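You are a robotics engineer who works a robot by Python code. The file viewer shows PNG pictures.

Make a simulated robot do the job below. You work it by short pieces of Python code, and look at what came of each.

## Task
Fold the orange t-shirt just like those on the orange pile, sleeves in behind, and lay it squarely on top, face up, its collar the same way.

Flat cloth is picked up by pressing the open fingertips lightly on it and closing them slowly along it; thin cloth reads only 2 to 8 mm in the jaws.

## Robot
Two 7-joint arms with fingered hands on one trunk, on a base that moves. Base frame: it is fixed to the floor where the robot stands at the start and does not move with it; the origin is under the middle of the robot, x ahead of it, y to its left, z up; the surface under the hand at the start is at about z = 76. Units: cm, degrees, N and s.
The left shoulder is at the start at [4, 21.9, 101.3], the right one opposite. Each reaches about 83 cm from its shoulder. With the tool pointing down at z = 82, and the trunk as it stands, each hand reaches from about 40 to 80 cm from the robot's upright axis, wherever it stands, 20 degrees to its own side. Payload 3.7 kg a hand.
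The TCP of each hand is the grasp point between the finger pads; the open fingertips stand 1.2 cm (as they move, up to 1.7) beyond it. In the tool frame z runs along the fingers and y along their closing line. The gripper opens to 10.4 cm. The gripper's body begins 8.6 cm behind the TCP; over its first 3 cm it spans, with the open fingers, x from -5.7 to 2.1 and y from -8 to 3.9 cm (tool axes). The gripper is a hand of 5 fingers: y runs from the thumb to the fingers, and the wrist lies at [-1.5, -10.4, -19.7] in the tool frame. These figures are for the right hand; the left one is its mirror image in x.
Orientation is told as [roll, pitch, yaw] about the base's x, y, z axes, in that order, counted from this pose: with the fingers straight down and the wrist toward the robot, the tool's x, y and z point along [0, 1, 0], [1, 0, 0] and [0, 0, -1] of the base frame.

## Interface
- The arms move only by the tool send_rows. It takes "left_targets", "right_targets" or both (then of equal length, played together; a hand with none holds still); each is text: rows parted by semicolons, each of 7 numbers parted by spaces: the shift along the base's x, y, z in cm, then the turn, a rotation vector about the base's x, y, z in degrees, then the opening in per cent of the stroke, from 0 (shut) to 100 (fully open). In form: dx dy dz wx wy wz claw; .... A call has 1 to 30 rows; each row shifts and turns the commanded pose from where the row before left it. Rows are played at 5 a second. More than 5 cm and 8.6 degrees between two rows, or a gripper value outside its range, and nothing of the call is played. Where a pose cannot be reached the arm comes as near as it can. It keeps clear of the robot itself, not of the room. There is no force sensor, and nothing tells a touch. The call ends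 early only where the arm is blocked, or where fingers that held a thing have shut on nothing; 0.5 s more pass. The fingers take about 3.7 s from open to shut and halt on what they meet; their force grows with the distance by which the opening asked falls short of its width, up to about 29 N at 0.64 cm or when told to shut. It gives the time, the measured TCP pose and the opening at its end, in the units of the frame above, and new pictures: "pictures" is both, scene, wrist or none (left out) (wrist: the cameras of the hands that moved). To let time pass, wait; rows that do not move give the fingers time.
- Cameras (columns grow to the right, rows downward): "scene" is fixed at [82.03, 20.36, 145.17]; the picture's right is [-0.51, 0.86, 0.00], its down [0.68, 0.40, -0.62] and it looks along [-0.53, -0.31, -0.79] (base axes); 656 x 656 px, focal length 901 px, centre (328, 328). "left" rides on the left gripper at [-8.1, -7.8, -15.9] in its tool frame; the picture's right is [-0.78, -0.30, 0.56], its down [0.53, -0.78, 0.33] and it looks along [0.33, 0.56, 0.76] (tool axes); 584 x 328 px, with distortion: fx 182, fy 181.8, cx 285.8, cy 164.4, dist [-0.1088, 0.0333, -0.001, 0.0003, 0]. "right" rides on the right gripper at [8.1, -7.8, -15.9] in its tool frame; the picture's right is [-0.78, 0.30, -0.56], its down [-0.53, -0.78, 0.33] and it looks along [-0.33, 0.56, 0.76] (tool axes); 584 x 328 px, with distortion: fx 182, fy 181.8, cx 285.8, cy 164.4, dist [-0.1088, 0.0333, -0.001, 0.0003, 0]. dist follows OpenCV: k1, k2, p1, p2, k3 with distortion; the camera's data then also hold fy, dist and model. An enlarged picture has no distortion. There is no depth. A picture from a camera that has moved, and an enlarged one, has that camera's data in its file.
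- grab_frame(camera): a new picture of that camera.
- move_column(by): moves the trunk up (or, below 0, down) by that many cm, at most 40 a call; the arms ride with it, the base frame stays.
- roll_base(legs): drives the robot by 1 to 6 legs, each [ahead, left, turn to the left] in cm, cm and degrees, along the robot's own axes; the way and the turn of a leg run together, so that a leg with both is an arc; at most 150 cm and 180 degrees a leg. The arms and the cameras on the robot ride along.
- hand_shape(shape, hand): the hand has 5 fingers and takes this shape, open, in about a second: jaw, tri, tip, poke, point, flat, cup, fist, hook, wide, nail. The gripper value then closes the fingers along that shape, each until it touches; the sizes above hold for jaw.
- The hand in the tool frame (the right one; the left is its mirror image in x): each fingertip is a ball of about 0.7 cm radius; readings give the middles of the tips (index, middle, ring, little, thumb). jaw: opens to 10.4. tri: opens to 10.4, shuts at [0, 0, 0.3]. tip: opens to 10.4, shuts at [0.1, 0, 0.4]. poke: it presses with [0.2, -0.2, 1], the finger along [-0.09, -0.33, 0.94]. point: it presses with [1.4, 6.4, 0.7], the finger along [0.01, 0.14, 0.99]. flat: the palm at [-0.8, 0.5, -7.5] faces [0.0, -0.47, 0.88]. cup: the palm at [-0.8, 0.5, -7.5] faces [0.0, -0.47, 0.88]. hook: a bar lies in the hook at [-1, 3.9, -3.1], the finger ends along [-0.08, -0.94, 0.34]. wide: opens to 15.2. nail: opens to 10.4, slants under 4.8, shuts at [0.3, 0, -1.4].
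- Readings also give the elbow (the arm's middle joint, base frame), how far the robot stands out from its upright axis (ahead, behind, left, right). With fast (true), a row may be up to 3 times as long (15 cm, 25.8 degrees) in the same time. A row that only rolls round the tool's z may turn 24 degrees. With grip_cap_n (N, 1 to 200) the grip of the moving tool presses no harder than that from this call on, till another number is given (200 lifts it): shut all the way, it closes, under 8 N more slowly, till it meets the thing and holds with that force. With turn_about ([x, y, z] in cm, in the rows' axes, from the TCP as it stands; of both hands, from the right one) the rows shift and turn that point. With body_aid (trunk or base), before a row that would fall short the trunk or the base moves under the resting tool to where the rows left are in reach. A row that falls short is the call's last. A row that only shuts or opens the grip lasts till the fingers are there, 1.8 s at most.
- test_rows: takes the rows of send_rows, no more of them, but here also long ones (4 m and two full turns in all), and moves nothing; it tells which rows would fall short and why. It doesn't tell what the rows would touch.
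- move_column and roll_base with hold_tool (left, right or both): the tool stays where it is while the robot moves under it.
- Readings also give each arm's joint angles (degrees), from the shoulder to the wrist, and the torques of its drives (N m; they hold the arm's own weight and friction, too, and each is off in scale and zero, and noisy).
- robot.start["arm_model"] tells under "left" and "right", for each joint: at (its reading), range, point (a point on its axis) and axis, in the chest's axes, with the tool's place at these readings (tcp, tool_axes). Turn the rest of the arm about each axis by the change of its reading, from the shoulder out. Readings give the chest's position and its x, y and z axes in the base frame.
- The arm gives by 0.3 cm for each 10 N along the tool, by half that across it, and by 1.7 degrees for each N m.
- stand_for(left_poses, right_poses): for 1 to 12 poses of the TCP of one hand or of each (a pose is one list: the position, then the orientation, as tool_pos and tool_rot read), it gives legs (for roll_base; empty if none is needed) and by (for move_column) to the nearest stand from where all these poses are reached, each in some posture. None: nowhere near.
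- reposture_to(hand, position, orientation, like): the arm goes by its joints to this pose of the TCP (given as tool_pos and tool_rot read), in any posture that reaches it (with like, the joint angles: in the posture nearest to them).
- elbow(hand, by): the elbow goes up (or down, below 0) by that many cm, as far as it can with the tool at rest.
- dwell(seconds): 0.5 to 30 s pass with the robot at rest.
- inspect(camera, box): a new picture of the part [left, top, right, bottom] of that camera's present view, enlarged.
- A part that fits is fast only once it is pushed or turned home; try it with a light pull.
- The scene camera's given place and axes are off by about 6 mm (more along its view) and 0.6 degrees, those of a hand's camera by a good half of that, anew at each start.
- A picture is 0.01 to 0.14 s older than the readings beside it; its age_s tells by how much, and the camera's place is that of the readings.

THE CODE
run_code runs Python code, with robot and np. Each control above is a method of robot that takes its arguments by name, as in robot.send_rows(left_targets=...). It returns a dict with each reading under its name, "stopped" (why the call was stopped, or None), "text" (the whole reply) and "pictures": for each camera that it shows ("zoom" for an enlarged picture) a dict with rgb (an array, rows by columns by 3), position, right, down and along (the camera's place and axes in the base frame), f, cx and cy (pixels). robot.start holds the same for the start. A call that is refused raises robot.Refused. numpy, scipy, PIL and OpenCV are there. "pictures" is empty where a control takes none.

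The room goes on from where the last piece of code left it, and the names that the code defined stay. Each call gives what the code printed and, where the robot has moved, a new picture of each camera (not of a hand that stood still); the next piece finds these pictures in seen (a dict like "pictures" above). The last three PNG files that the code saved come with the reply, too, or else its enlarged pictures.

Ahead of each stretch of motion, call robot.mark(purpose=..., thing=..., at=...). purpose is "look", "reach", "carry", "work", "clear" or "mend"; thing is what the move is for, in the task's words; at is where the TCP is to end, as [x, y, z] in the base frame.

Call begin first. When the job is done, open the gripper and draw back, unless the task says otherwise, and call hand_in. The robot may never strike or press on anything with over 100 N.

Request:
begin()

```text
The code runs in /workdir/runs/start0.
t: 0.0
left_tool_pos: [45.12, 22.76, 100.73]
left_tool_rot: [-0.3, -0.4, 0.1]
left_finger_gap: 10.37
left_shape: jaw
left_fingertips: [[-0.64, 5.81, 0.31], [1.13, 5.89, 0.49], [2.78, 5.97, 0.01], [4.28, 5.67, -1.87], [0.05, -5.93, 0.16]]
left_joint angles: [105.8, 56.7, -69.6, 115.5, 80.3, -96.7, 56.5]
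left_joint torques: [7.01, -1.54, 6.45, -1.59, -0.78, 0.4, -0.1]
left_elbow: [22.11, 47.41, 107.1]
right_tool_pos: [49.57, -11.11, 100.66]
right_tool_rot: [-0.2, 0.0, 0.2]
right_finger_gap: 10.37
right_shape: jaw
right_fingertips: [[0.63, 5.86, 0.27], [-1.18, 5.89, 0.38], [-2.79, 5.91, 0.02], [-4.24, 5.66, -1.95], [-0.01, -5.88, 0.18]]
right_joint angles: [106.5, 34.6, -74.1, 103.5, -105.6, 97.6, -114.7]
right_joint torques: [14.2, -0.37, 6.46, -1.88, -0.63, -0.33, 0.04]
right_elbow: [29.9, -38.3, 109.53]
trunk travel left (down, up): [-25.0, 22.2]
robot x, y, heading: [0.04, -0.1, 0.1]
stands out: [57.0, 42.0, 54.0, 45.0]
chest position: [0.13, 0.06, 101.24]
chest axes: [[1.0, 0.0, -0.0015], [0.0, 1.0, -0.0006], [0.0015, 0.0006, 1.0]]
at 0 s; pictures: scene, right, left
```

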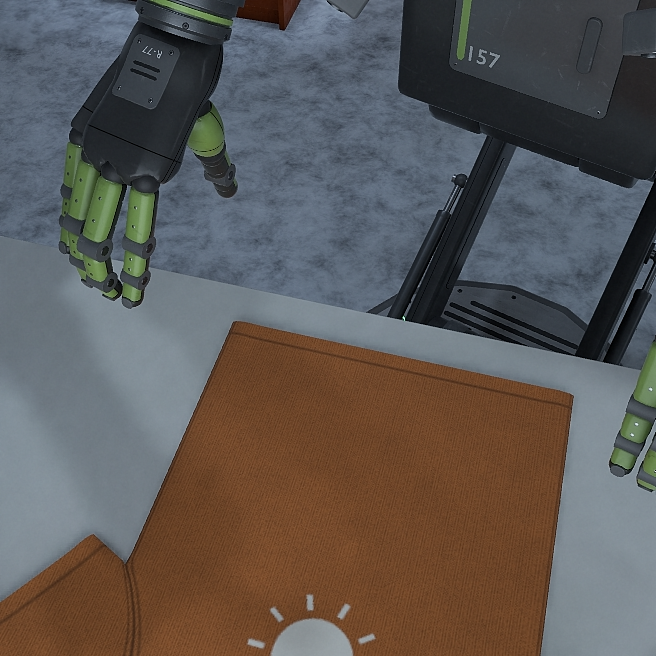

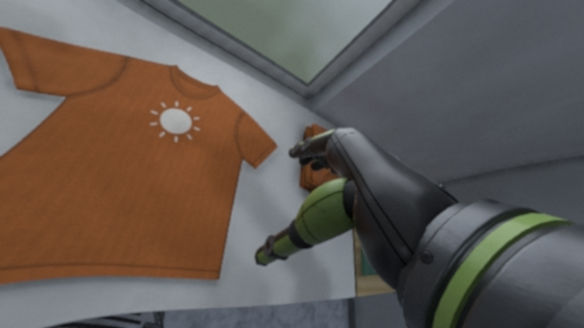

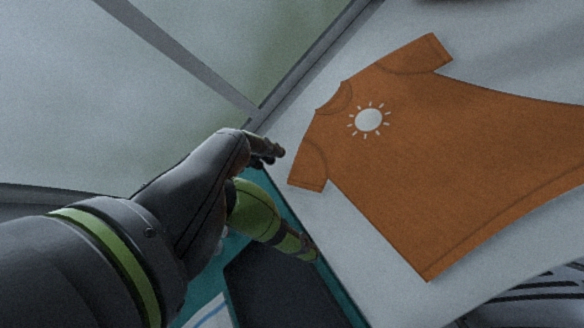

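```python
import cv2, json
from PIL import Image
print(robot.start.keys())
for k,v in robot.start['pictures'].items():
    print(k,{a:(b if a!='rgb' else b.shape) for a,b in v.items()})
print(robot.start['arm_model'])
print(robot.start['text'])
def proj(p,P):
    P=np.asarray(P,float)
    d=P-np.array(p['position'])
    x=d@np.array(p['right']);y=d@np.array(p['down']);z=d@np.array(p['along'])
    zz=np.where(z>1e-3,z,np.nan)
    x=x/zz;y=y/zz
    if p.get('dist') is not None:
        k1,k2,p1,p2,k3=p['dist'];r2=x*x+y*y
        bad=r2>6
        rad=1+k1*r2+k2*r2*r2+k3*r2**3
        x,y=x*rad+2*p1*x*y+p2*(r2+2*x*x), y*rad+p1*(r2+2*y*y)+2*p2*x*y
        x=np.where(bad,np.nan,x)
    return np.stack([p['cx']+p['f']*x,p['cy']+p.get('fy',p['f'])*y],-1)
def ray(p,uv):
    u,v=uv
    x=(u-p['cx'])/p['f'];y=(v-p['cy'])/p.get('fy',p['f'])
    if p.get('dist') is not None:
        K=np.eye(3)
        r=cv2.undistortPointsIter(np.array([[[x,y]]],float),K,np.array(p['dist'],float),None,None,(3,100,1e-9))
        x,y=r[0,0]
    d=x*np.array(p['right'])+y*np.array(p['down'])+np.array(p['along'])
    return np.array(p['position'],float),d/np.linalg.norm(d)
def onz(p,uv,z=76):
    o,d=ray(p,uv);return o+d*(z-o[2])/d[2]
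def top(p,z=76,xr=(20,120),yr=(-80,70),s=6,grid=True):
    xs=xr[1]-(np.arange(int((xr[1]-xr[0])*s))+.5)/s
    ys=yr[1]-(np.arange(int((yr[1]-yr[0])*s))+.5)/s
    X,Y=np.meshgrid(xs,ys,indexing='ij')
    uv=np.nan_to_num(proj(p,np.stack([X,Y,np.full_like(X,z)],-1)),nan=-100).astype(np.float32)
    im=cv2.remap(np.ascontiguousarray(p['rgb']),uv[...,0],uv[...,1],cv2.INTER_CUBIC)
    if grid:
        ov=im.copy()
        for x in range(int(np.ceil(xr[0]/10)*10),int(xr[1])+1,10):
            r=int((xr[1]-x)*s);cv2.line(ov,(0,r),(im.shape[1],r),(255,255,0),1);cv2.putText(im,str(x),(2,r-2),0,.4,(255,255,0),1);cv2.putText(ov,str(x),(2,r-2),0,.4,(255,255,0),1)
        for y in range(int(np.ceil(yr[0]/10)*10),int(yr[1])+1,10):
            c=int((yr[1]-y)*s);cv2.line(ov,(c,0),(c,im.shape[0]),(255,255,0),1);cv2.putText(im,str(y),(c+2,12),0,.4,(255,255,0),1);cv2.putText(ov,str(y),(c+2,12),0,.4,(255,255,0),1)
        im=cv2.addWeighted(im,.7,ov,.3,0)
    return im
def save(im,n): Image.fromarray(im).save(n)
S0=robot.start['pictures']
for k in S0: save(top(S0[k]),f'top_{k}.png')
```

```text
dict_keys(['stopped', 'text', 't', 'left_tool_pos', 'left_tool_rot', 'left_finger_gap', 'left_shape', 'left_fingertips', 'left_joint angles', 'left_joint torques', 'left_elbow', 'right_tool_pos', 'right_tool_rot', 'right_finger_gap', 'right_shape', 'right_fingertips', 'right_joint angles', 'right_joint torques', 'right_elbow', 'trunk travel left (down, up)', 'robot x, y, heading', 'stands out', 'chest position', 'chest axes', 'pictures', 'arm_model'])
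scene {'position': array([ 82.03,  20.36, 145.17]), 'right': array([-0.5067,  0.8621,  0.    ]), 'down': array([ 0.6771,  0.398 , -0.619 ]), 'along': array([-0.5336, -0.3137, -0.7854]), 'f': 901.2, 'cx': 328.0, 'cy': 328.0, 'age_s': 0.024, 'rgb': (656, 656, 3)}
right {'position': array([ 41.71,  -3.  , 116.52]), 'right': array([ 0.2981, -0.7735,  0.5594]), 'down': array([-0.7758, -0.5378, -0.3301]), 'along': array([ 0.5562, -0.3356, -0.7603]), 'f': 182.0, 'cx': 285.8, 'cy': 164.4, 'fy': 181.8, 'dist': array([-0.1088,  0.0333, -0.001 ,  0.0003,  0.    ]), 'model': 'radial', 'age_s': 0.05, 'rgb': (328, 584, 3)}
left {'position': array([ 37.15,  14.64, 116.52]), 'right': array([-0.2902, -0.7796, -0.5549]), 'down': array([-0.775 ,  0.5317, -0.3416]), 'along': array([ 0.5614,  0.3309, -0.7585]), 'f': 182.0, 'cx': 285.8, 'cy': 164.4, 'fy': 181.8, 'dist': array([-0.1088,  0.0333, -0.001 ,  0.0003,  0.    ]), 'model': 'radial', 'age_s': 0.046, 'rgb': (328, 584, 3)}
{'left': {'at': [105.85, 56.67, -69.63, 115.54, 80.33, -96.65, 56.49], 'range': [[-66.0, 170.0], [-23.0, 147.0], [-147.0, 147.0], [2.0, 144.0], [-164.0, 164.0], [-115.0, 115.0], [-172.0, 172.0]], 'point': [[3.85, 15.0, 0.07], [3.85, 21.85, 0.08], [8.88, 29.8, 1.52], [21.92, 47.32, 5.98], [26.87, 40.65, 10.76], [34.15, 24.22, 19.33], [37.5, 24.21, 14.97]], 'axis': [[0.0, -1.0, -0.0006], [-0.2745, -0.0006, 0.9616], [-0.5284, -0.8354, -0.1513], [0.5369, -0.1907, -0.8218], [-0.3656, 0.8253, -0.4304], [-0.6593, -0.556, -0.5061], [-0.6103, 0.0025, 0.7922]], 'slides': [False, False, False, False, False, False, False], 'tcp': [44.81, 22.65, -0.28], 'tool_axes': [[-0.0022, 1.0, -0.0048], [0.9999, 0.0023, 0.0106], [0.0106, -0.0048, -0.9999]]}, 'right': {'at': [106.51, 34.57, -74.06, 103.5, -105.55, 97.6, -114.73], 'range': [[-66.0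, 170.0], [-23.0, 147.0], [-147.0, 147.0], [2.0, 144.0], [-164.0, 164.0], [-115.0, 115.0], [-172.0, 172.0]], 'point': [[3.85, -15.12, 0.06], [3.85, -21.98, 0.05], [11.36, -27.38, 2.29], [29.77, -38.4, 8.34], [33.83, -30.68, 12.3], [38.77, -12.72, 19.33], [42.09, -12.72, 14.95]], 'axis': [[0.0, -1.0, -0.0006], [0.2856, 0.0006, -0.9583], [0.7891, -0.5676, 0.2349], [-0.424, -0.2266, 0.8769], [0.248, 0.9021, 0.3531], [-0.7255, 0.4145, -0.5495], [0.6036, -0.0006, -0.7973]], 'slides': [False, False, False, False, False, False, False], 'tcp': [49.25, -11.24, -0.38], 'tool_axes': [[-0.003, 1.0, -0.003], [1.0, 0.003, 0.0022], [0.0022, -0.003, -1.0]]}}
t: 0.0
left_tool_pos: [45.12, 22.76, 100.73]
left_tool_rot: [-0.3, -0.4, 0.1]
left_finger_gap: 10.37
left_shape: jaw
left_fingertips: [[-0.64, 5.81, 0.31], [1.13, 5.89, 0.49], [2.78, 5.97, 0.01], [4.28, 5.67, -1.87], [0.05, -5.93, 0.16]]
left_joint angles: [105.8, 56.7, -69.6, 115.5, 80.3, -96.7, 56.5]
left_joint torques: [7.01, -1.54, 6.45, -1.59, -0.78, 0.4, -0.1]
left_elbow: [22.11, 47.41, 107.1]
right_tool_pos: [49.57, -11.11, 100.66]
right_tool_rot: [-0.2, 0.0, 0.2]
right_finger_gap: 10.37
right_shape: jaw
right_fingertips: [[0.63, 5.86, 0.27], [-1.18, 5.89, 0.38], [-2.79, 5.91, 0.02], [-4.24, 5.66, -1.95], [-0.01, -5.88, 0.18]]
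right_joint angles: [106.5, 34.6, -74.1, 103.5, -105.6, 97.6, -114.7]
right_joint torques: [14.2, -0.37, 6.46, -1.88, -0.63, -0.33, 0.04]
right_elbow: [29.9, -38.3, 109.53]
trunk travel left (down, up): [-25.0, 22.2]
robot x, y, heading: [0.04, -0.1, 0.1]
stands out: [57.0, 42.0, 54.0, 45.0]
chest position: [0.13, 0.06, 101.24]
chest axes: [[1.0, 0.0, -0.0015], [0.0, 1.0, -0.0006], [0.0015, 0.0006, 1.0]]
at 0 s; pictures: top_scene.png, top_right.png, top_left.png
```

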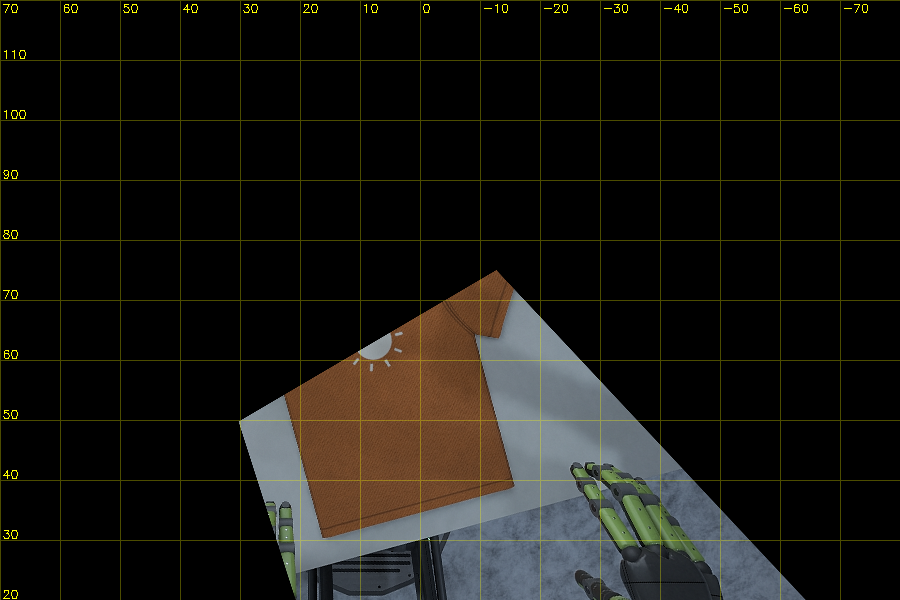

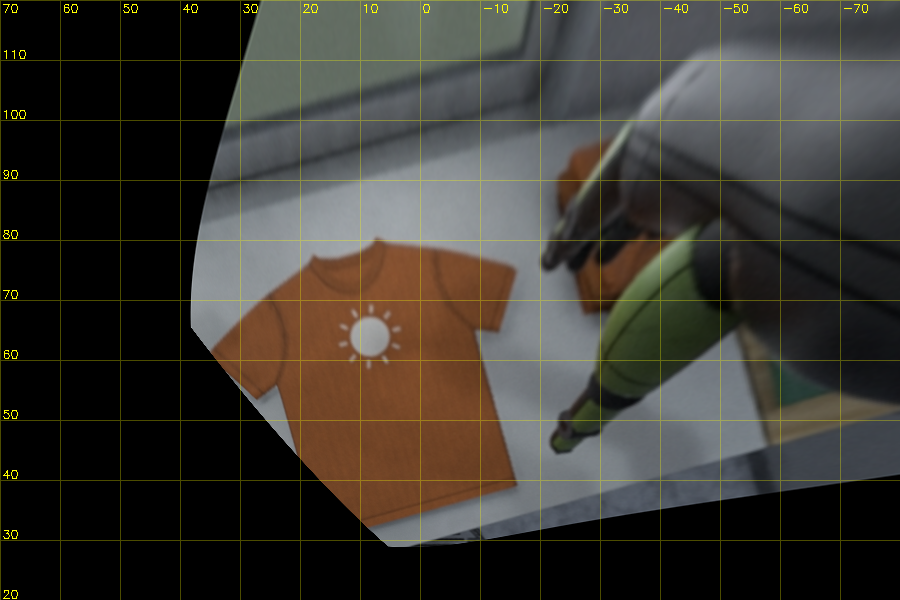

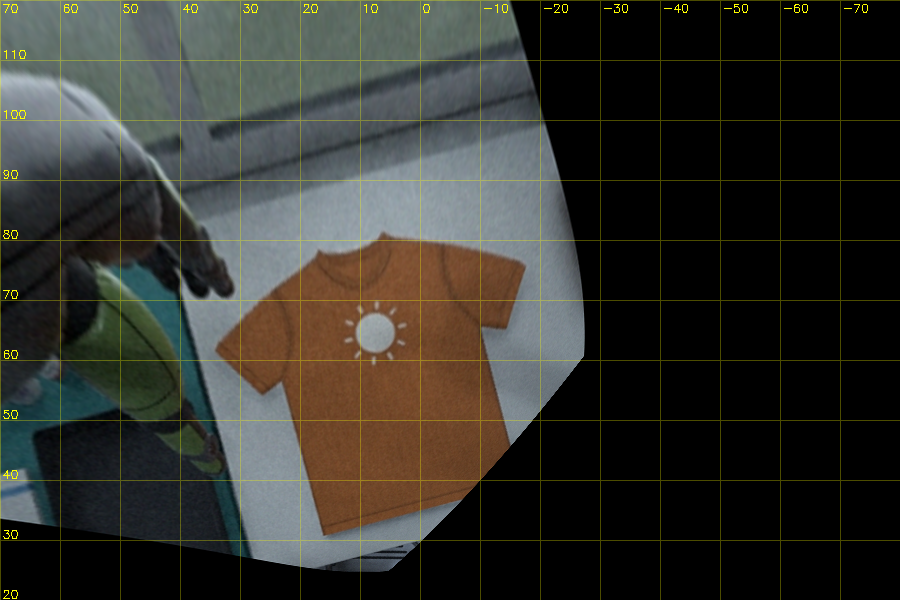

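```python
r=robot.inspect(camera='right',box=[270,100,380,210]); save(r['pictures']['zoom']['rgb'],'z1.png')
print({a:(b if a!='rgb' else b.shape) for a,b in r['pictures']['zoom'].items()})
r=robot.inspect(camera='right',box=[0,0,328,328]); save(r['pictures']['zoom']['rgb'],'z2.png'); Zr=r['pictures']['zoom']
r=robot.inspect(camera='left',box=[256,0,584,328]); save(r['pictures']['zoom']['rgb'],'z3.png'); Zl=r['pictures']['zoom']
```

```text
{'position': array([ 41.71,  -3.  , 116.52]), 'right': array([ 0.2981, -0.7735,  0.5594]), 'down': array([-0.7758, -0.5378, -0.3301]), 'along': array([ 0.5562, -0.3356, -0.7603]), 'f': 521.3, 'cx': 174.6, 'cy': 191.7, 'age_s': 0.05, 'rgb': (327, 584, 3)}
at 0 s; pictures: z1.png, z2.png, z3.png
```

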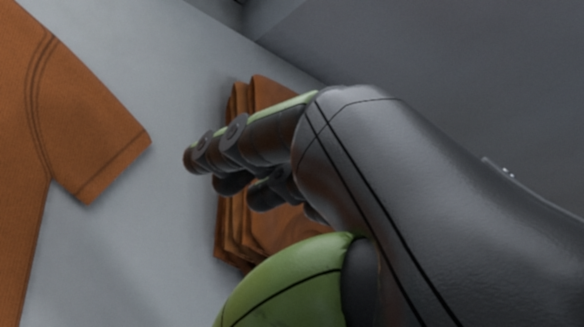

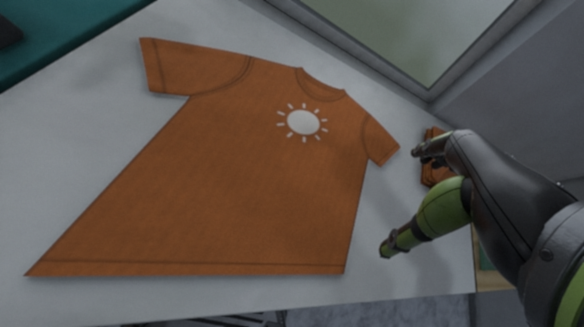

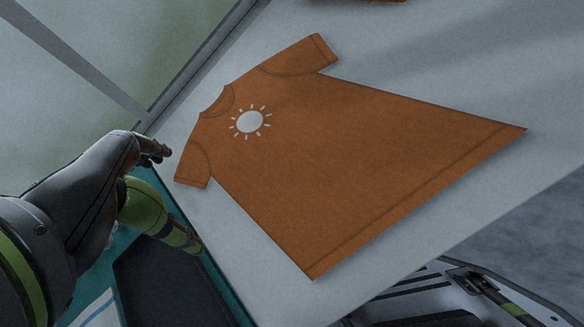

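```python
r=robot.inspect(camera='left',box=[400,0,520,60]); save(r['pictures']['zoom']['rgb'],'z1.png')
print({a:(b if a!='rgb' else b.shape) for a,b in r['pictures']['zoom'].items()})
r=robot.inspect(camera='right',box=[280,120,350,200]); save(r['pictures']['zoom']['rgb'],'z2.png')
r=robot.inspect(camera='scene',box=[200,290,330,420]); save(r['pictures']['zoom']['rgb'],'z3.png')
```

```text
{'position': array([ 37.15,  14.64, 116.52]), 'right': array([-0.2902, -0.7796, -0.5549]), 'down': array([-0.775 ,  0.5317, -0.3416]), 'along': array([ 0.5614,  0.3309, -0.7585]), 'f': 817.1, 'cx': -548.3, 'cy': 817.4, 'age_s': 0.046, 'rgb': (327, 584, 3)}
at 0 s; pictures: z1.png, z2.png, z3.png
```

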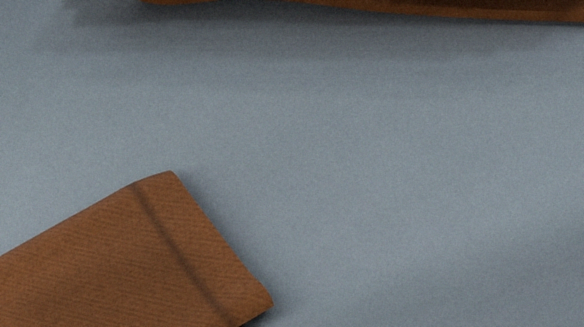

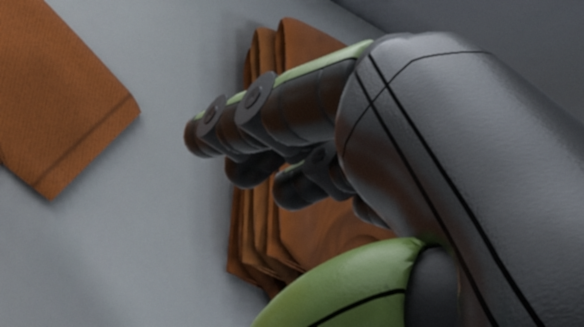

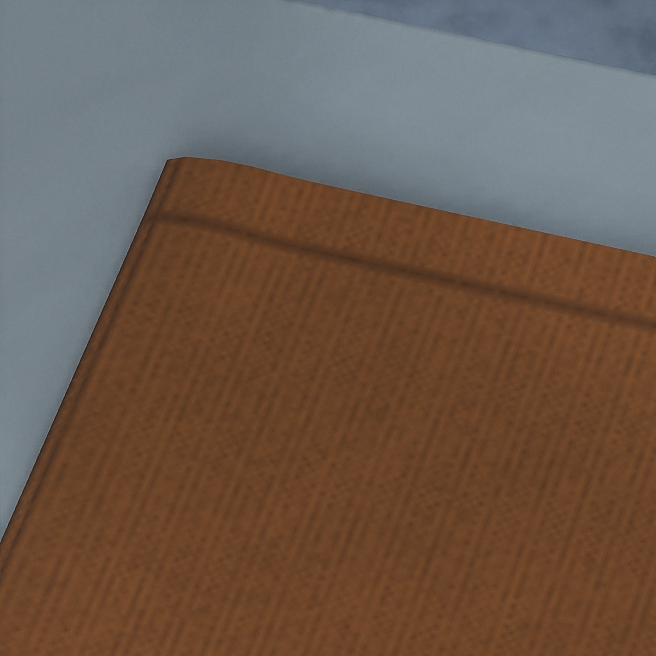

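```python
from scipy.spatial.transform import Rotation as Rot
R0=np.array([[0,1,0],[1,0,0],[0,0,-1]],float).T
def Rof(rpy): return Rot.from_euler('xyz',rpy,degrees=True).as_matrix()@R0
def rpyof(R): return Rot.from_matrix(R@R0.T).as_euler('xyz',degrees=True)
CAM={'right':dict(p=[8.1,-7.8,-15.9],r=[-0.78,0.30,-0.56],d=[-0.53,-0.78,0.33],a=[-0.33,0.56,0.76]),
     'left':dict(p=[-8.1,-7.8,-15.9],r=[-0.78,-0.30,0.56],d=[0.53,-0.78,0.33],a=[0.33,0.56,0.76])}
def camat(h,pos,rpy):
    R=Rof(rpy);c=CAM[h]
    return dict(position=np.array(pos)+R@c['p'],right=R@c['r'],down=R@c['d'],along=R@c['a'],f=182,fy=181.8,cx=285.8,cy=164.4,dist=[-0.1088,0.0333,-0.001,0.0003,0])
pile=np.array([[68,-27,76],[92,-22,80],[95,-42,80],[72,-47,76]])
for pos,rpy in [((58,-40,101),(0,0,0)),((55,-30,101),(0,0,-20)),((62,-38,101),(0,0,-10)),((50,-20,101),(0,0,-35)),((62,-40,101),(0,-15,0))]:
    print(pos,rpy,proj(camat('right',pos,rpy),pile).round().tolist())
state=dict(robot.start)
CMD={h:[np.array(state[h+'_tool_pos'],float),Rof(state[h+'_tool_rot']),100.] for h in('left','right')}
def path(h,wps,step=4.0,astep=7.0):
    """wps: list of (pos,rpy or None,claw or None, n or None); returns list of absolute (pos,R,claw)"""
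    p,R,c=CMD[h];out=[]
    for w in wps:
        w=list(w)+[None]*(4-len(w))
        p2=np.array(w[0],float) if w[0] is not None else p
        R2=R if w[1] is None else (Rof(w[1]) if np.shape(w[1])==(3,) else w[1])
        c2=c if w[2] is None else w[2]
        rv=Rot.from_matrix(R2@R.T).as_rotvec()
        n=max(1,int(np.ceil(np.linalg.norm(p2-p)/step)),int(np.ceil(np.degrees(np.linalg.norm(rv))/astep)),w[3] or 1)
        for i in range(1,n+1):
            t=i/n;out.append((p+(p2-p)*t,Rot.from_rotvec(rv*t).as_matrix()@R,c+(c2-c)*t))
        p,R,c=p2,R2,c2
    return out
def rows(h,pts,frm=None):
    p,R,c=frm or CMD[h];o=[]
    for p2,R2,c2 in pts:
        rv=np.degrees(Rot.from_matrix(R2@R.T).as_rotvec())
        o.append(' '.join(f'{v:.3f}' for v in [*(p2-p),*rv,min(100,max(0,c2))]));p,R=p2,R2
    return '; '.join(o)
def show(r):
    for k in ['t','stopped','left_tool_pos','left_tool_rot','left_finger_gap','right_tool_pos','right_tool_rot','right_finger_gap']:
        print(k,r.get(k),end=' | ')
    print()
def send(L=None,Rr=None,test=False,**kw):
    global state
    P={h:list(x) for h,x in(('left',L),('right',Rr)) if x}
    n=max(len(x) for x in P.values())
    for h in P: P[h]+= [P[h][-1]]*(n-len(P[h]))
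    if test:
        r=robot.test_rows(**{h+'_targets':rows(h,P[h]) for h in P});print(r['text']);return r
    for i in range(0,n,30):
        r=robot.send_rows(**{h+'_targets':rows(h,P[h][i:i+30]) for h in P},**kw)
        state=r
        for h in P: CMD[h]=list(P[h][min(n,i+30)-1])
        if r['stopped']:
            print('STOPPED',r['text'])
            for h in P: CMD[h]=[np.array(r[h+'_tool_pos'],float),Rof(r[h+'_tool_rot']),CMD[h][2]]
            break
    show(r);return r
send(Rr=path('right',[((58,-34,101),(0,0,-15))]),test=True)
```

```text
(58, -40, 101) (0, 0, 0) [[190.0, 151.0], [228.0, 71.0], [288.0, 109.0], [269.0, 181.0]]
(55, -30, 101) (0, 0, -20) [[215.0, 161.0], [218.0, 69.0], [282.0, 92.0], [287.0, 165.0]]
(62, -38, 101) (0, 0, -10) [[179.0, 175.0], [204.0, 77.0], [274.0, 109.0], [265.0, 190.0]]
(50, -20, 101) (0, 0, -35) [[239.0, 144.0], [217.0, 58.0], [276.0, 69.0], [296.0, 136.0]]
(62, -40, 101) (0, -15, 0) [[159.0, 193.0], [201.0, 108.0], [264.0, 143.0], [250.0, 220.0]]
every row is in reach
right fingertips at the last pose, as now bent (base frame): [[63.6, -35.0, 100.8], [63.3, -36.7, 100.7], [62.8, -38.3, 101.1], [62.2, -39.7, 103.0], [52.2, -32.5, 100.9]]
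at 0 s; pictures: scene
```

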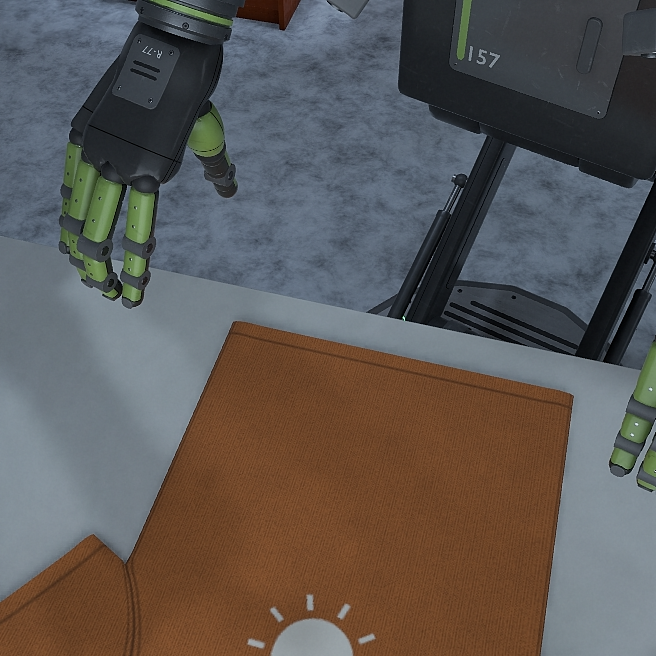

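```python
robot.mark(purpose='look',thing='orange pile',at=[64,-39,101])
r=send(Rr=path('right',[((64,-39,101),(0,-5,-10))]),pictures='wrist')
P1=r['pictures']['right']
z=robot.inspect(camera='right',box=[150,60,300,220])['pictures']['zoom'];Z1=z
save(z['rgb'],'z1.png'); save(top(P1,z=79,xr=(50,110),yr=(-70,0),s=10),'t1.png')
```

```text
t 2.2 | stopped None | left_tool_pos [45.09, 22.7, 100.73] | left_tool_rot [-0.3, -0.4, 0.1] | left_finger_gap 10.37 | right_tool_pos [63.88, -39.17, 100.98] | right_tool_rot [0.0, -5.0, -10.0] | right_finger_gap 10.37 |
at 2 s; pictures: scene, right, z1.png, t1.png
```

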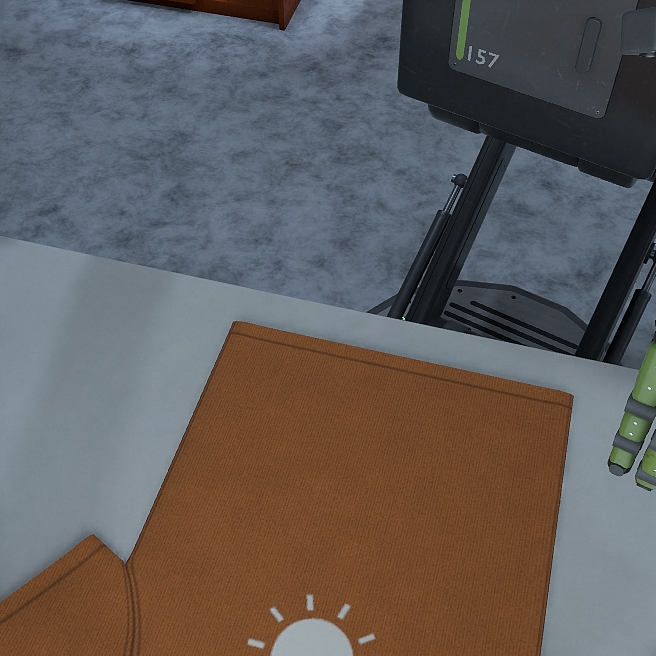

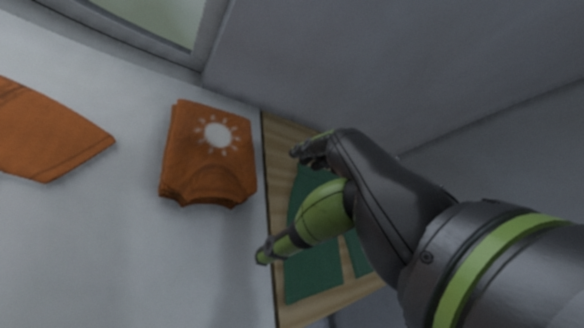

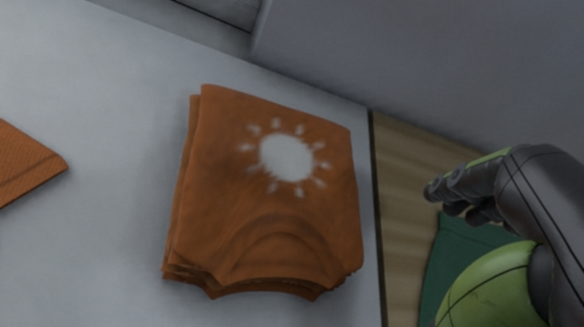

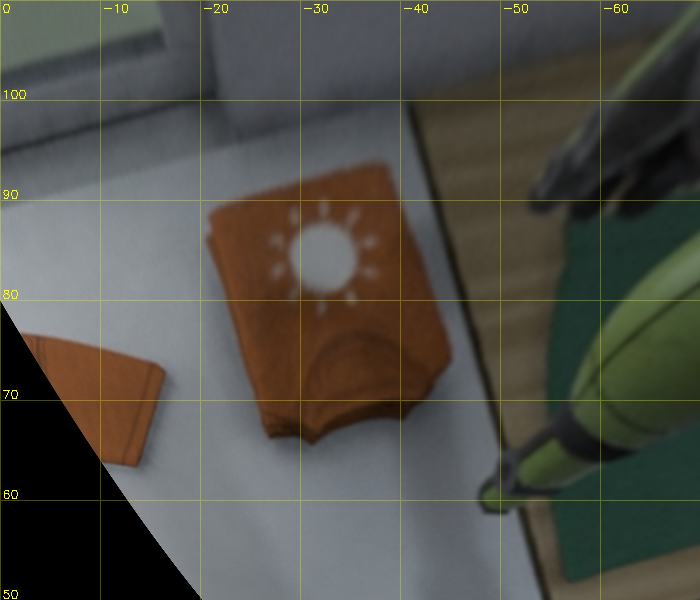

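```python
Z2=robot.inspect(camera='right',box=[155,90,265,215])['pictures']['zoom']
Z3=robot.inspect(camera='right',box=[155,160,260,215])['pictures']['zoom']
Z4=robot.inspect(camera='right',box=[160,92,260,150])['pictures']['zoom']
for i,z in enumerate([Z2,Z3,Z4]): save(cv2.resize(np.clip(z['rgb']*1.5,0,255).astype(np.uint8),None,fx=2,fy=2,interpolation=cv2.INTER_CUBIC),f'z{i}.png')
```

```text
at 2 s; pictures: z0.png, z1.png, z2.png
```

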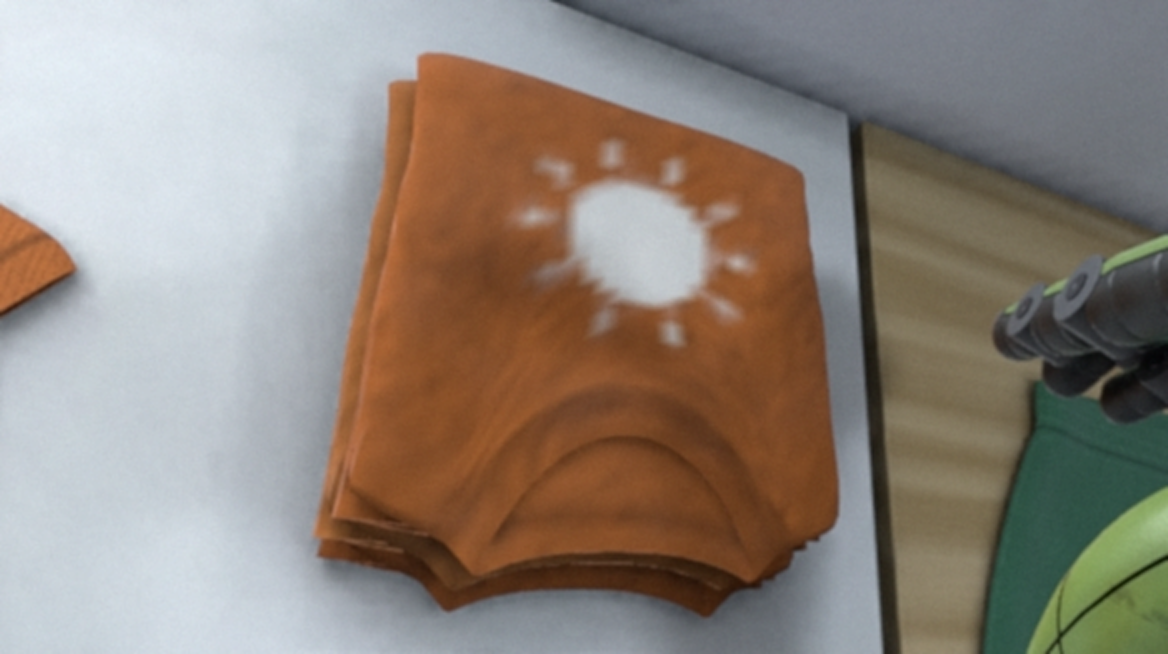

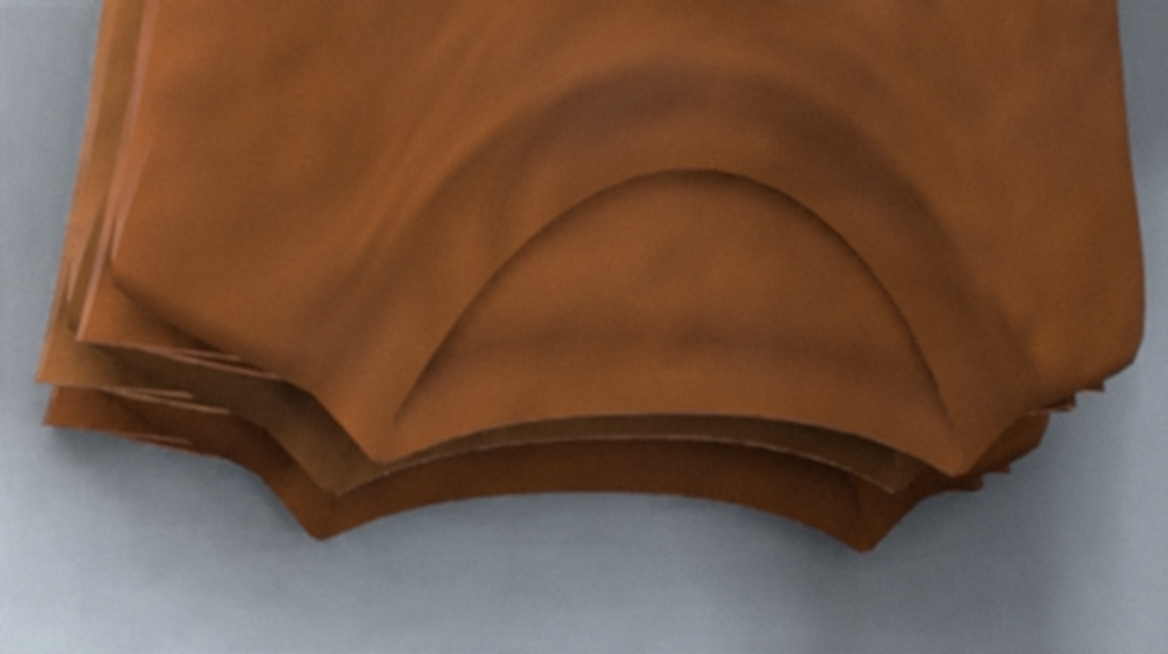

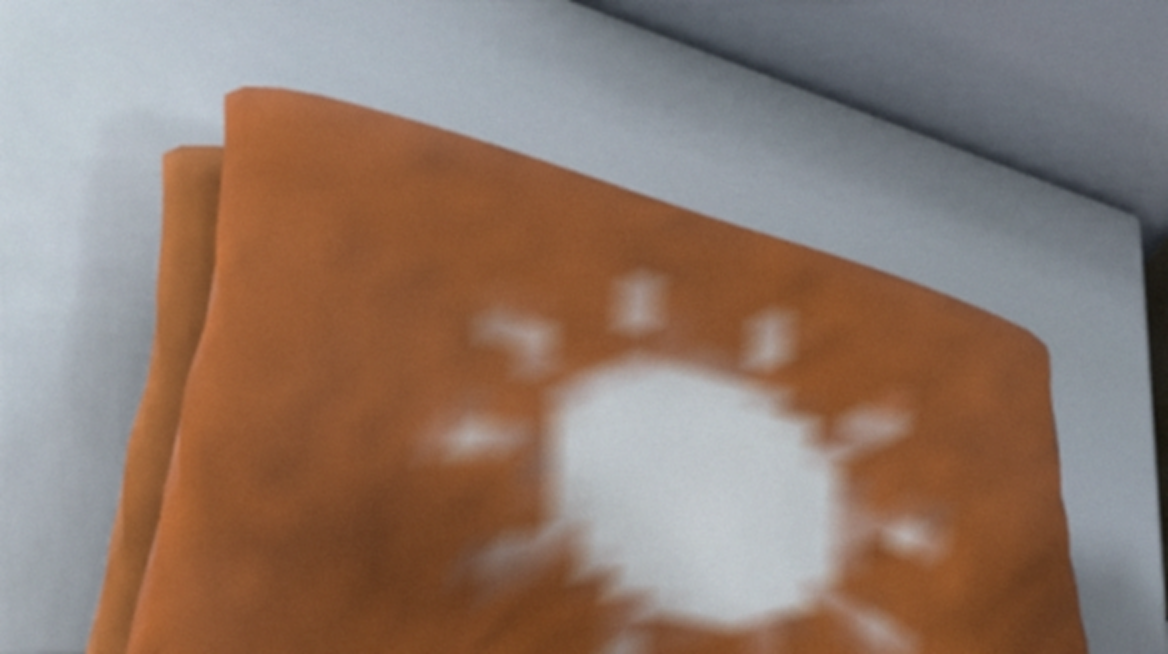

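```python
def tri(*obs):
    A=np.zeros((3,3));b=np.zeros(3);rs=[]
    for p,uv in obs:
        o,d=ray(p,uv);M=np.eye(3)-np.outer(d,d);A+=M;b+=M@o;rs.append((o,M))
    X=np.linalg.solve(A,b);return X.round(2),[round(float(np.linalg.norm(M@(X-o))),2) for o,M in rs]
sc=S0['scene']
print('hemR',tri((sc,(234,321)),(Zr,(345,273)),(Zl,(527,129))))
print('hemL',tri((sc,(573,394)),(Zr,(24,275)),(Zl,(312,280))))
print('sleeveR low',tri((sc,(94,535)),(Zr,(381,166)),(Zl,(338,59))))
print('sleeveR top',tri((Zr,(400,147)),(Zl,(317,33)),(Z1,(68,167))))
print('sun',tri((sc,(312,655)),(Zr,(303,122)),(Zl,(249,121))))
print('collarL',tri((Zr,(300,67)),(Zl,(200,113))))
print('collarR',tri((Zr,(344,90)),(Zl,(230,85))))
for z in (76,79,80,81):
    print(z,[onz(Z2,np.array(uv)/2,z).round(1).tolist() for uv in [(420,54),(803,170),(838,520),(347,482),(478,577),(752,582),(637,243)]])
print('bottom', [onz(Z2,np.array(uv)/2,76.5).round(1).tolist() for uv in [(319,556),(447,610),(706,615)]])
print('table',[onz(Z2,np.array(uv)/2,76).round(1).tolist() for uv in [(552,0),(848,114),(882,640)]])
print('front edge',[onz(sc,uv,76).round(1).tolist() for uv in [(0,237),(630,367)]])
TH=np.radians(15)
U=np.array([np.cos(TH),np.sin(TH),0]);V=np.array([-np.sin(TH),np.cos(TH),0])
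def W(u,v,z): return u*U+v*V+np.array([0,0,z])
def T(P): P=np.asarray(P);return np.array([P@U,P@V,P[2]])
def topT(p,z=76,ur=(25,95),vr=(-75,35),s=8,gain=1.3,g=5):
    us=ur[1]-(np.arange(int((ur[1]-ur[0])*s))+.5)/s
    vs=vr[1]-(np.arange(int((vr[1]-vr[0])*s))+.5)/s
    A,B=np.meshgrid(us,vs,indexing='ij')
    uv=np.nan_to_num(proj(p,A[...,None]*U+B[...,None]*V+[0,0,z]),nan=-100).astype(np.float32)
    im=cv2.remap(np.ascontiguousarray(p['rgb']),uv[...,0],uv[...,1],cv2.INTER_CUBIC)
    im=np.clip(im*gain,0,255).astype(np.uint8)
    ov=im.copy()
    for x in range(int(np.ceil(ur[0]/g)*g),int(ur[1])+1,g):
        r=int((ur[1]-x)*s);cv2.line(ov,(0,r),(im.shape[1],r),(0,255,255),1)
    for y in range(int(np.ceil(vr[0]/g)*g),int(vr[1])+1,g):
        c=int((vr[1]-y)*s);cv2.line(ov,(c,0),(c,im.shape[0]),(0,255,255),1)
    im=cv2.addWeighted(im,.78,ov,.22,0)
    for x in range(int(np.ceil(ur[0]/g)*g),int(ur[1])+1,g): cv2.putText(im,str(x),(2,int((ur[1]-x)*s)-2),0,.4,(255,255,0),1)
    for y in range(int(np.ceil(vr[0]/g)*g),int(vr[1])+1,g): cv2.putText(im,str(y),(int((vr[1]-y)*s)+2,12),0,.4,(255,255,0),1)
    return im
save(topT(Zr,s=10),'a.png');save(topT(Zl,s=10),'b.png');save(topT(P1,s=10),'c.png')
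```

```text
hemR (array([ 39.25, -15.97,  76.62]), [0.55, 0.36, 0.19])
hemL (array([30.57, 16.08, 76.61]), [0.18, 0.4, 0.34])
sleeveR low (array([ 64.  , -12.73,  77.66]), [0.56, 0.23, 0.37])
sleeveR top (array([ 73.66, -15.97,  77.55]), [0.23, 0.17, 0.17])
sun (array([63.22,  7.85, 77.41]), [0.15, 0.27, 0.31])
collarL (array([74.72, 16.53, 78.82]), [0.11, 0.11])
collarR (array([75.69,  5.72, 80.11]), [0.32, 0.32])
76 [[90.9, -20.2, 76.0], [96.9, -39.7, 76.0], [75.6, -46.8, 76.0], [69.8, -26.4, 76.0], [67.7, -32.1, 76.0], [71.0, -43.2, 76.0], [86.2, -32.6, 76.0]]
79 [[88.3, -20.9, 79.0], [93.8, -38.9, 79.0], [74.2, -45.5, 79.0], [68.8, -26.7, 79.0], [66.8, -31.9, 79.0], [69.9, -42.1, 79.0], [84.0, -32.3, 79.0]]
80 [[87.4, -21.1, 80.0], [92.8, -38.7, 80.0], [73.7, -45.1, 80.0], [68.4, -26.7, 80.0], [66.5, -31.8, 80.0], [69.5, -41.8, 80.0], [83.2, -32.3, 80.0]]
81 [[86.6, -21.4, 81.0], [91.8, -38.4, 81.0], [73.2, -44.7, 81.0], [68.1, -26.8, 81.0], [66.3, -31.8, 81.0], [69.2, -41.5, 81.0], [82.5, -32.2, 81.0]]
bottom [[66.7, -26.8, 76.5], [66.0, -31.5, 76.5], [68.7, -41.3, 76.5]]
table [[98.8, -23.6, 76.0], [103.6, -41.4, 76.0], [70.3, -50.6, 76.0]]
front edge [[42.1, -43.5, 76.0], [24.6, 19.7, 76.0]]
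at 2 s; pictures: a.png, b.png, c.png
```

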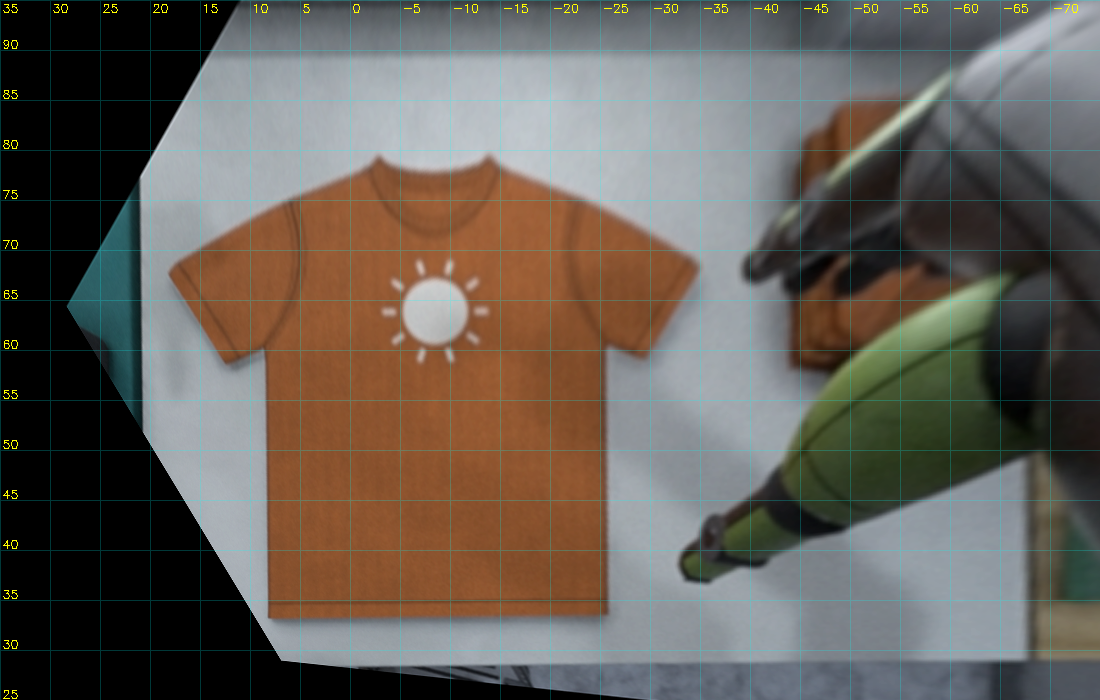

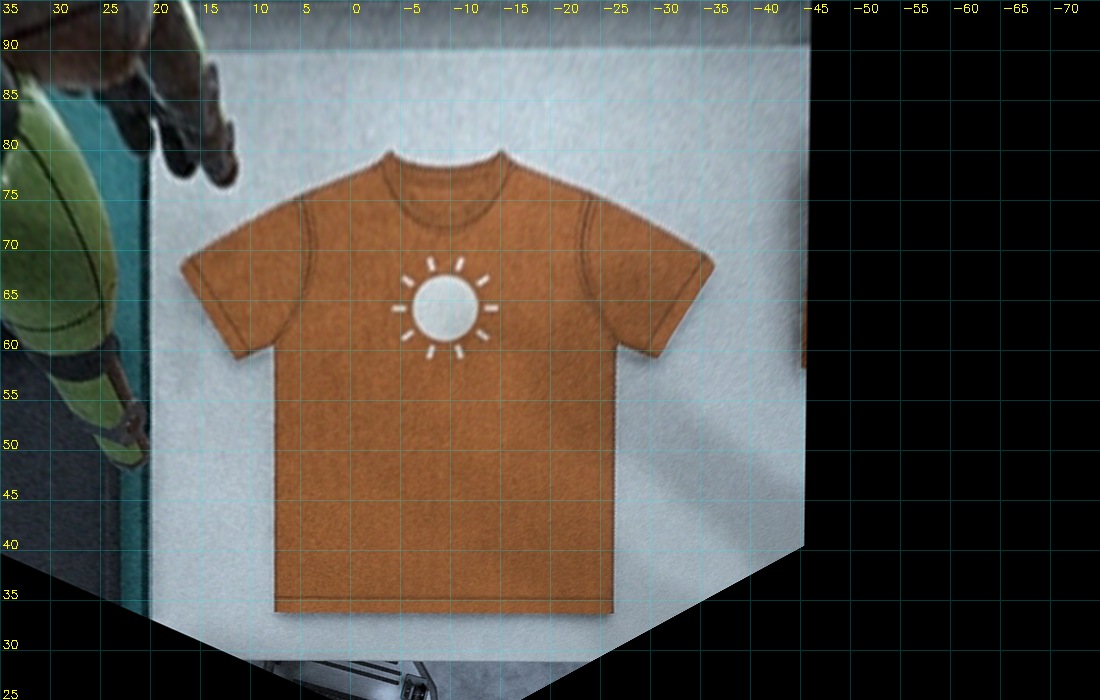

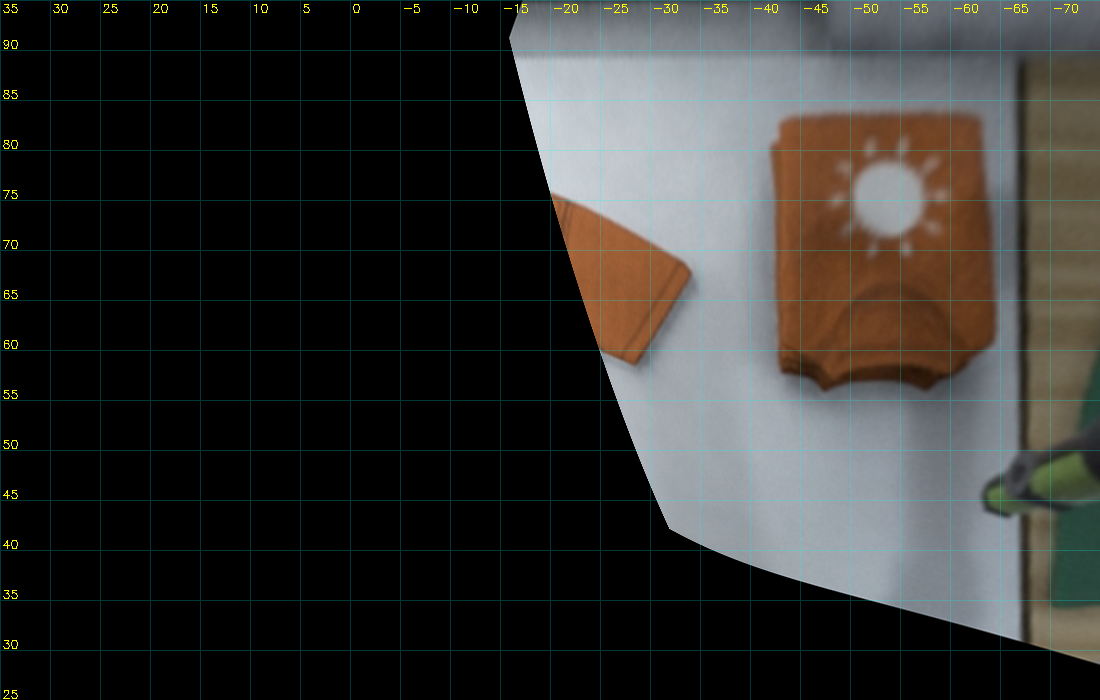

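```python
from scipy.optimize import least_squares
AM=robot.start['arm_model']
def fk(h,q):
    m=AM[h];R=np.eye(3);t=np.zeros(3);pts=[]
    for i in range(7):
        a=np.array(m['axis'][i]);p=np.array(m['point'][i]);pts.append(R@p+t)
        Ri=Rot.from_rotvec(a/np.linalg.norm(a)*np.radians(q[i]-m['at'][i])).as_matrix()
        t=t+R@(p-Ri@p);R=R@Ri
    return R@np.array(m['tcp'])+t,R@np.array(m['tool_axes']).T,np.array(pts)
def ik(h,pos,R,q0=None,marg=5):
    m=AM[h];rg=np.array(m['range']);q0=np.array(m['at'] if q0 is None else q0,float)
    lo,hi=rg[:,0]+marg,rg[:,1]-marg;lo[3]=15
    def f(q):
        p,Rr,_=fk(h,q);return np.r_[p-pos,20*Rot.from_matrix(Rr@R.T).as_rotvec(),0.002*(q-q0)]
    s=least_squares(f,np.clip(q0,lo+.1,hi-.1),bounds=(lo,hi),max_nfev=60)
    return s.x,np.linalg.norm(s.fun[:6])
def RT(yaw,tu=0,tv=0):
    # tool pose in table axes: yaw, then lean about u (tu) and about v (tv)
    return Rot.from_euler('z',15,degrees=True).as_matrix()@Rot.from_euler('zxy',[yaw,tu,tv],degrees=True).as_matrix()@R0
def chk(h,st,seq):
    u0,v0,ph,zc=st;Rb=Rot.from_euler('z',15+ph,degrees=True).as_matrix();o=W(u0,v0,zc);q=None;out=[]
    for p,R in seq:
        q,e=ik(h,Rb.T@(W(*p)-o),Rb.T@R,q);out.append((round(e,1),q.round().astype(int).tolist()))
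    return out
for st in [(0,0,-15,101),(3,-8,-15,101),(5,-8,-25,101),(5,-8,0,101)]:
  print(st)
  for tv in (0,-20):
    print(' L',tv,*chk('left',st,[((74,-18,77),RT(-90,0,tv)),((68,-25,112),RT(-90,0,-45)),((72,10,78),RT(-90,0,tv))]),sep='\n    ')
  for yw in (90,-90):
    print(' R',yw,*chk('right',st,[((35,-18,77),RT(yw)),((30,-25,112),RT(yw)),((33,10,78),RT(yw))]),sep='\n    ')
print(state['text'])
```

```text
(0, 0, -15, 101)
 L
    0
    (np.float64(7.4), [81, -2, -56, 15, 86, -57, -67])
    (np.float64(1.4), [112, -14, -62, 15, 75, -58, -61])
    (np.float64(2.1), [82, 21, -50, 15, 89, -83, -85])
 L
    -20
    (np.float64(3.4), [81, -4, -61, 15, 85, -49, -74])
    (np.float64(1.4), [112, -14, -64, 15, 77, -58, -61])
    (np.float64(0.0), [74, 35, -58, 48, 95, -67, -79])
 R
    90
    (np.float64(7.7), [123, 31, -142, 128, -116, 12, -167])
    (np.float64(11.0), [90, 31, -21, 106, -59, 110, -167])
    (np.float64(2.8), [111, -4, -116, 107, -90, 21, -167])
 R
    -90
    (np.float64(0.0), [98, 12, -107, 109, -93, 110, -10])
    (np.float64(0.2), [165, 17, -127, 96, -52, 110, -58])
    (np.float64(6.7), [90, -18, -93, 88, -91, 110, 0])
(3, -8, -15, 101)
 L
    0
    (np.float64(3.6), [82, 4, -57, 15, 90, -68, -71])
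    (np.float64(0.0), [106, 7, -61, 52, 70, -70, -45])
    (np.float64(0.5), [81, 28, -47, 15, 88, -91, -90])
 L
    -20
    (np.float64(0.0), [79, 9, -64, 31, 88, -58, -69])
    (np.float64(0.0), [108, 8, -66, 52, 75, -68, -45])
    (np.float64(0.0), [69, 49, -56, 59, 100, -69, -81])
 R
    90
    (np.float64(4.4), [126, 18, -142, 128, -106, 3, -167])
    (np.float64(6.1), [93, 21, -24, 107, -60, 110, -167])
    (np.float64(1.5), [103, -15, -106, 98, -90, 32, -167])
 R
    -90
    (np.float64(0.0), [98, -2, -105, 106, -85, 110, 1])
    (np.float64(1.7), [165, 11, -117, 98, -44, 110, -46])
    (np.float64(12.1), [88, -18, -90, 92, -91, 102, 4])
(5, -8, -25, 101)
 L
    0
    (np.float64(0.0), [80, 17, -59, 23, 94, -75, -66])
    (np.float64(0.0), [103, 23, -59, 72, 66, -78, -34])
    (np.float64(0.0), [65, 55, -45, 51, 100, -89, -74])
 L
    -20
    (np.float64(0.0), [74, 34, -70, 63, 86, -54, -50])
    (np.float64(0.0), [108, 25, -69, 72, 72, -73, -32])
    (np.float64(0.0), [70, 73, -71, 77, 113, -57, -77])
 R
    90
    (np.float64(1.5), [128, 3, -142, 115, -159, -21, -111])
    (np.float64(3.1), [165, 16, -142, 90, -159, -84, -83])
    (np.float64(5.8), [117, -18, -118, 105, -159, -2, -94])
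 R
    -90
    (np.float64(0.0), [98, -11, -104, 103, -87, 110, -3])
    (np.float64(0.5), [165, 6, -112, 94, -44, 110, -51])
    (np.float64(15.3), [86, -18, -90, 101, -94, 96, 1])
(5, -8, 0, 101)
 L
    0
    (np.float64(6.2), [81, -12, -57, 15, 88, -63, -71])
    (np.float64(0.0), [112, -17, -60, 28, 79, -64, -58])
    (np.float64(2.7), [82, 11, -51, 15, 88, -86, -90])
 L
    -20
    (np.float64(1.9), [81, -14, -62, 15, 87, -54, -79])
    (np.float64(0.0), [112, -16, -62, 28, 81, -63, -58])
    (np.float64(0.0), [75, 24, -57, 42, 95, -72, -87])
 R
    90
    (np.float64(2.9), [125, 41, -142, 139, -107, 18, -167])
    (np.float64(1.8), [97, 39, -23, 112, -49, 110, -167])
    (np.float64(0.0), [70, 1, -79, 108, -115, 69, -167])
 R
    -90
    (np.float64(0.0), [99, 12, -107, 121, -79, 108, 17])
    (np.float64(6.2), [165, 27, -115, 114, -40, 110, -25])
    (np.float64(6.9), [89, -18, -91, 86, -83, 110, 15])
t: 2.2
left_tool_pos: [45.09, 22.7, 100.73]
left_tool_rot: [-0.3, -0.4, 0.1]
left_finger_gap: 10.37
left_shape: jaw
left_fingertips: [[-0.64, 5.81, 0.31], [1.13, 5.89, 0.49], [2.78, 5.97, 0.01], [4.28, 5.67, -1.87], [0.05, -5.93, 0.16]]
left_joint angles: [105.8, 56.7, -69.6, 115.5, 80.4, -96.7, 56.5]
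left_joint torques: [7.05, -1.23, 6.44, -1.7, -0.8, 0.42, -0.11]
left_elbow: [22.11, 47.41, 107.1]
right_tool_pos: [63.88, -39.17, 100.98]
right_tool_rot: [0.0, -5.0, -10.0]
right_finger_gap: 10.37
right_shape: jaw
right_fingertips: [[0.63, 5.86, 0.27], [-1.18, 5.89, 0.38], [-2.79, 5.91, 0.02], [-4.24, 5.66, -1.95], [-0.01, -5.88, 0.18]]
right_joint angles: [102.7, 48.3, -73.8, 64.9, -111.3, 78.6, -155.5]
right_joint torques: [15.36, -0.36, 6.08, 0.36, -0.38, -0.89, 0.08]
right_elbow: [25.9, -44.31, 106.8]
right joints allow a turn about the tool's z of: [80.0, -10.0]
trunk travel left (down, up): [-25.0, 22.2]
robot x, y, heading: [0.04, -0.1, 0.1]
stands out: [71.0, 42.0, 54.0, 51.0]
chest position: [0.15, -0.0, 101.23]
chest axes: [[1.0, 0.0, -0.0015], [0.0, 1.0, 0.0002], [0.0015, -0.0002, 1.0]]
at 2 s; pictures: none, as the robot has not moved
```

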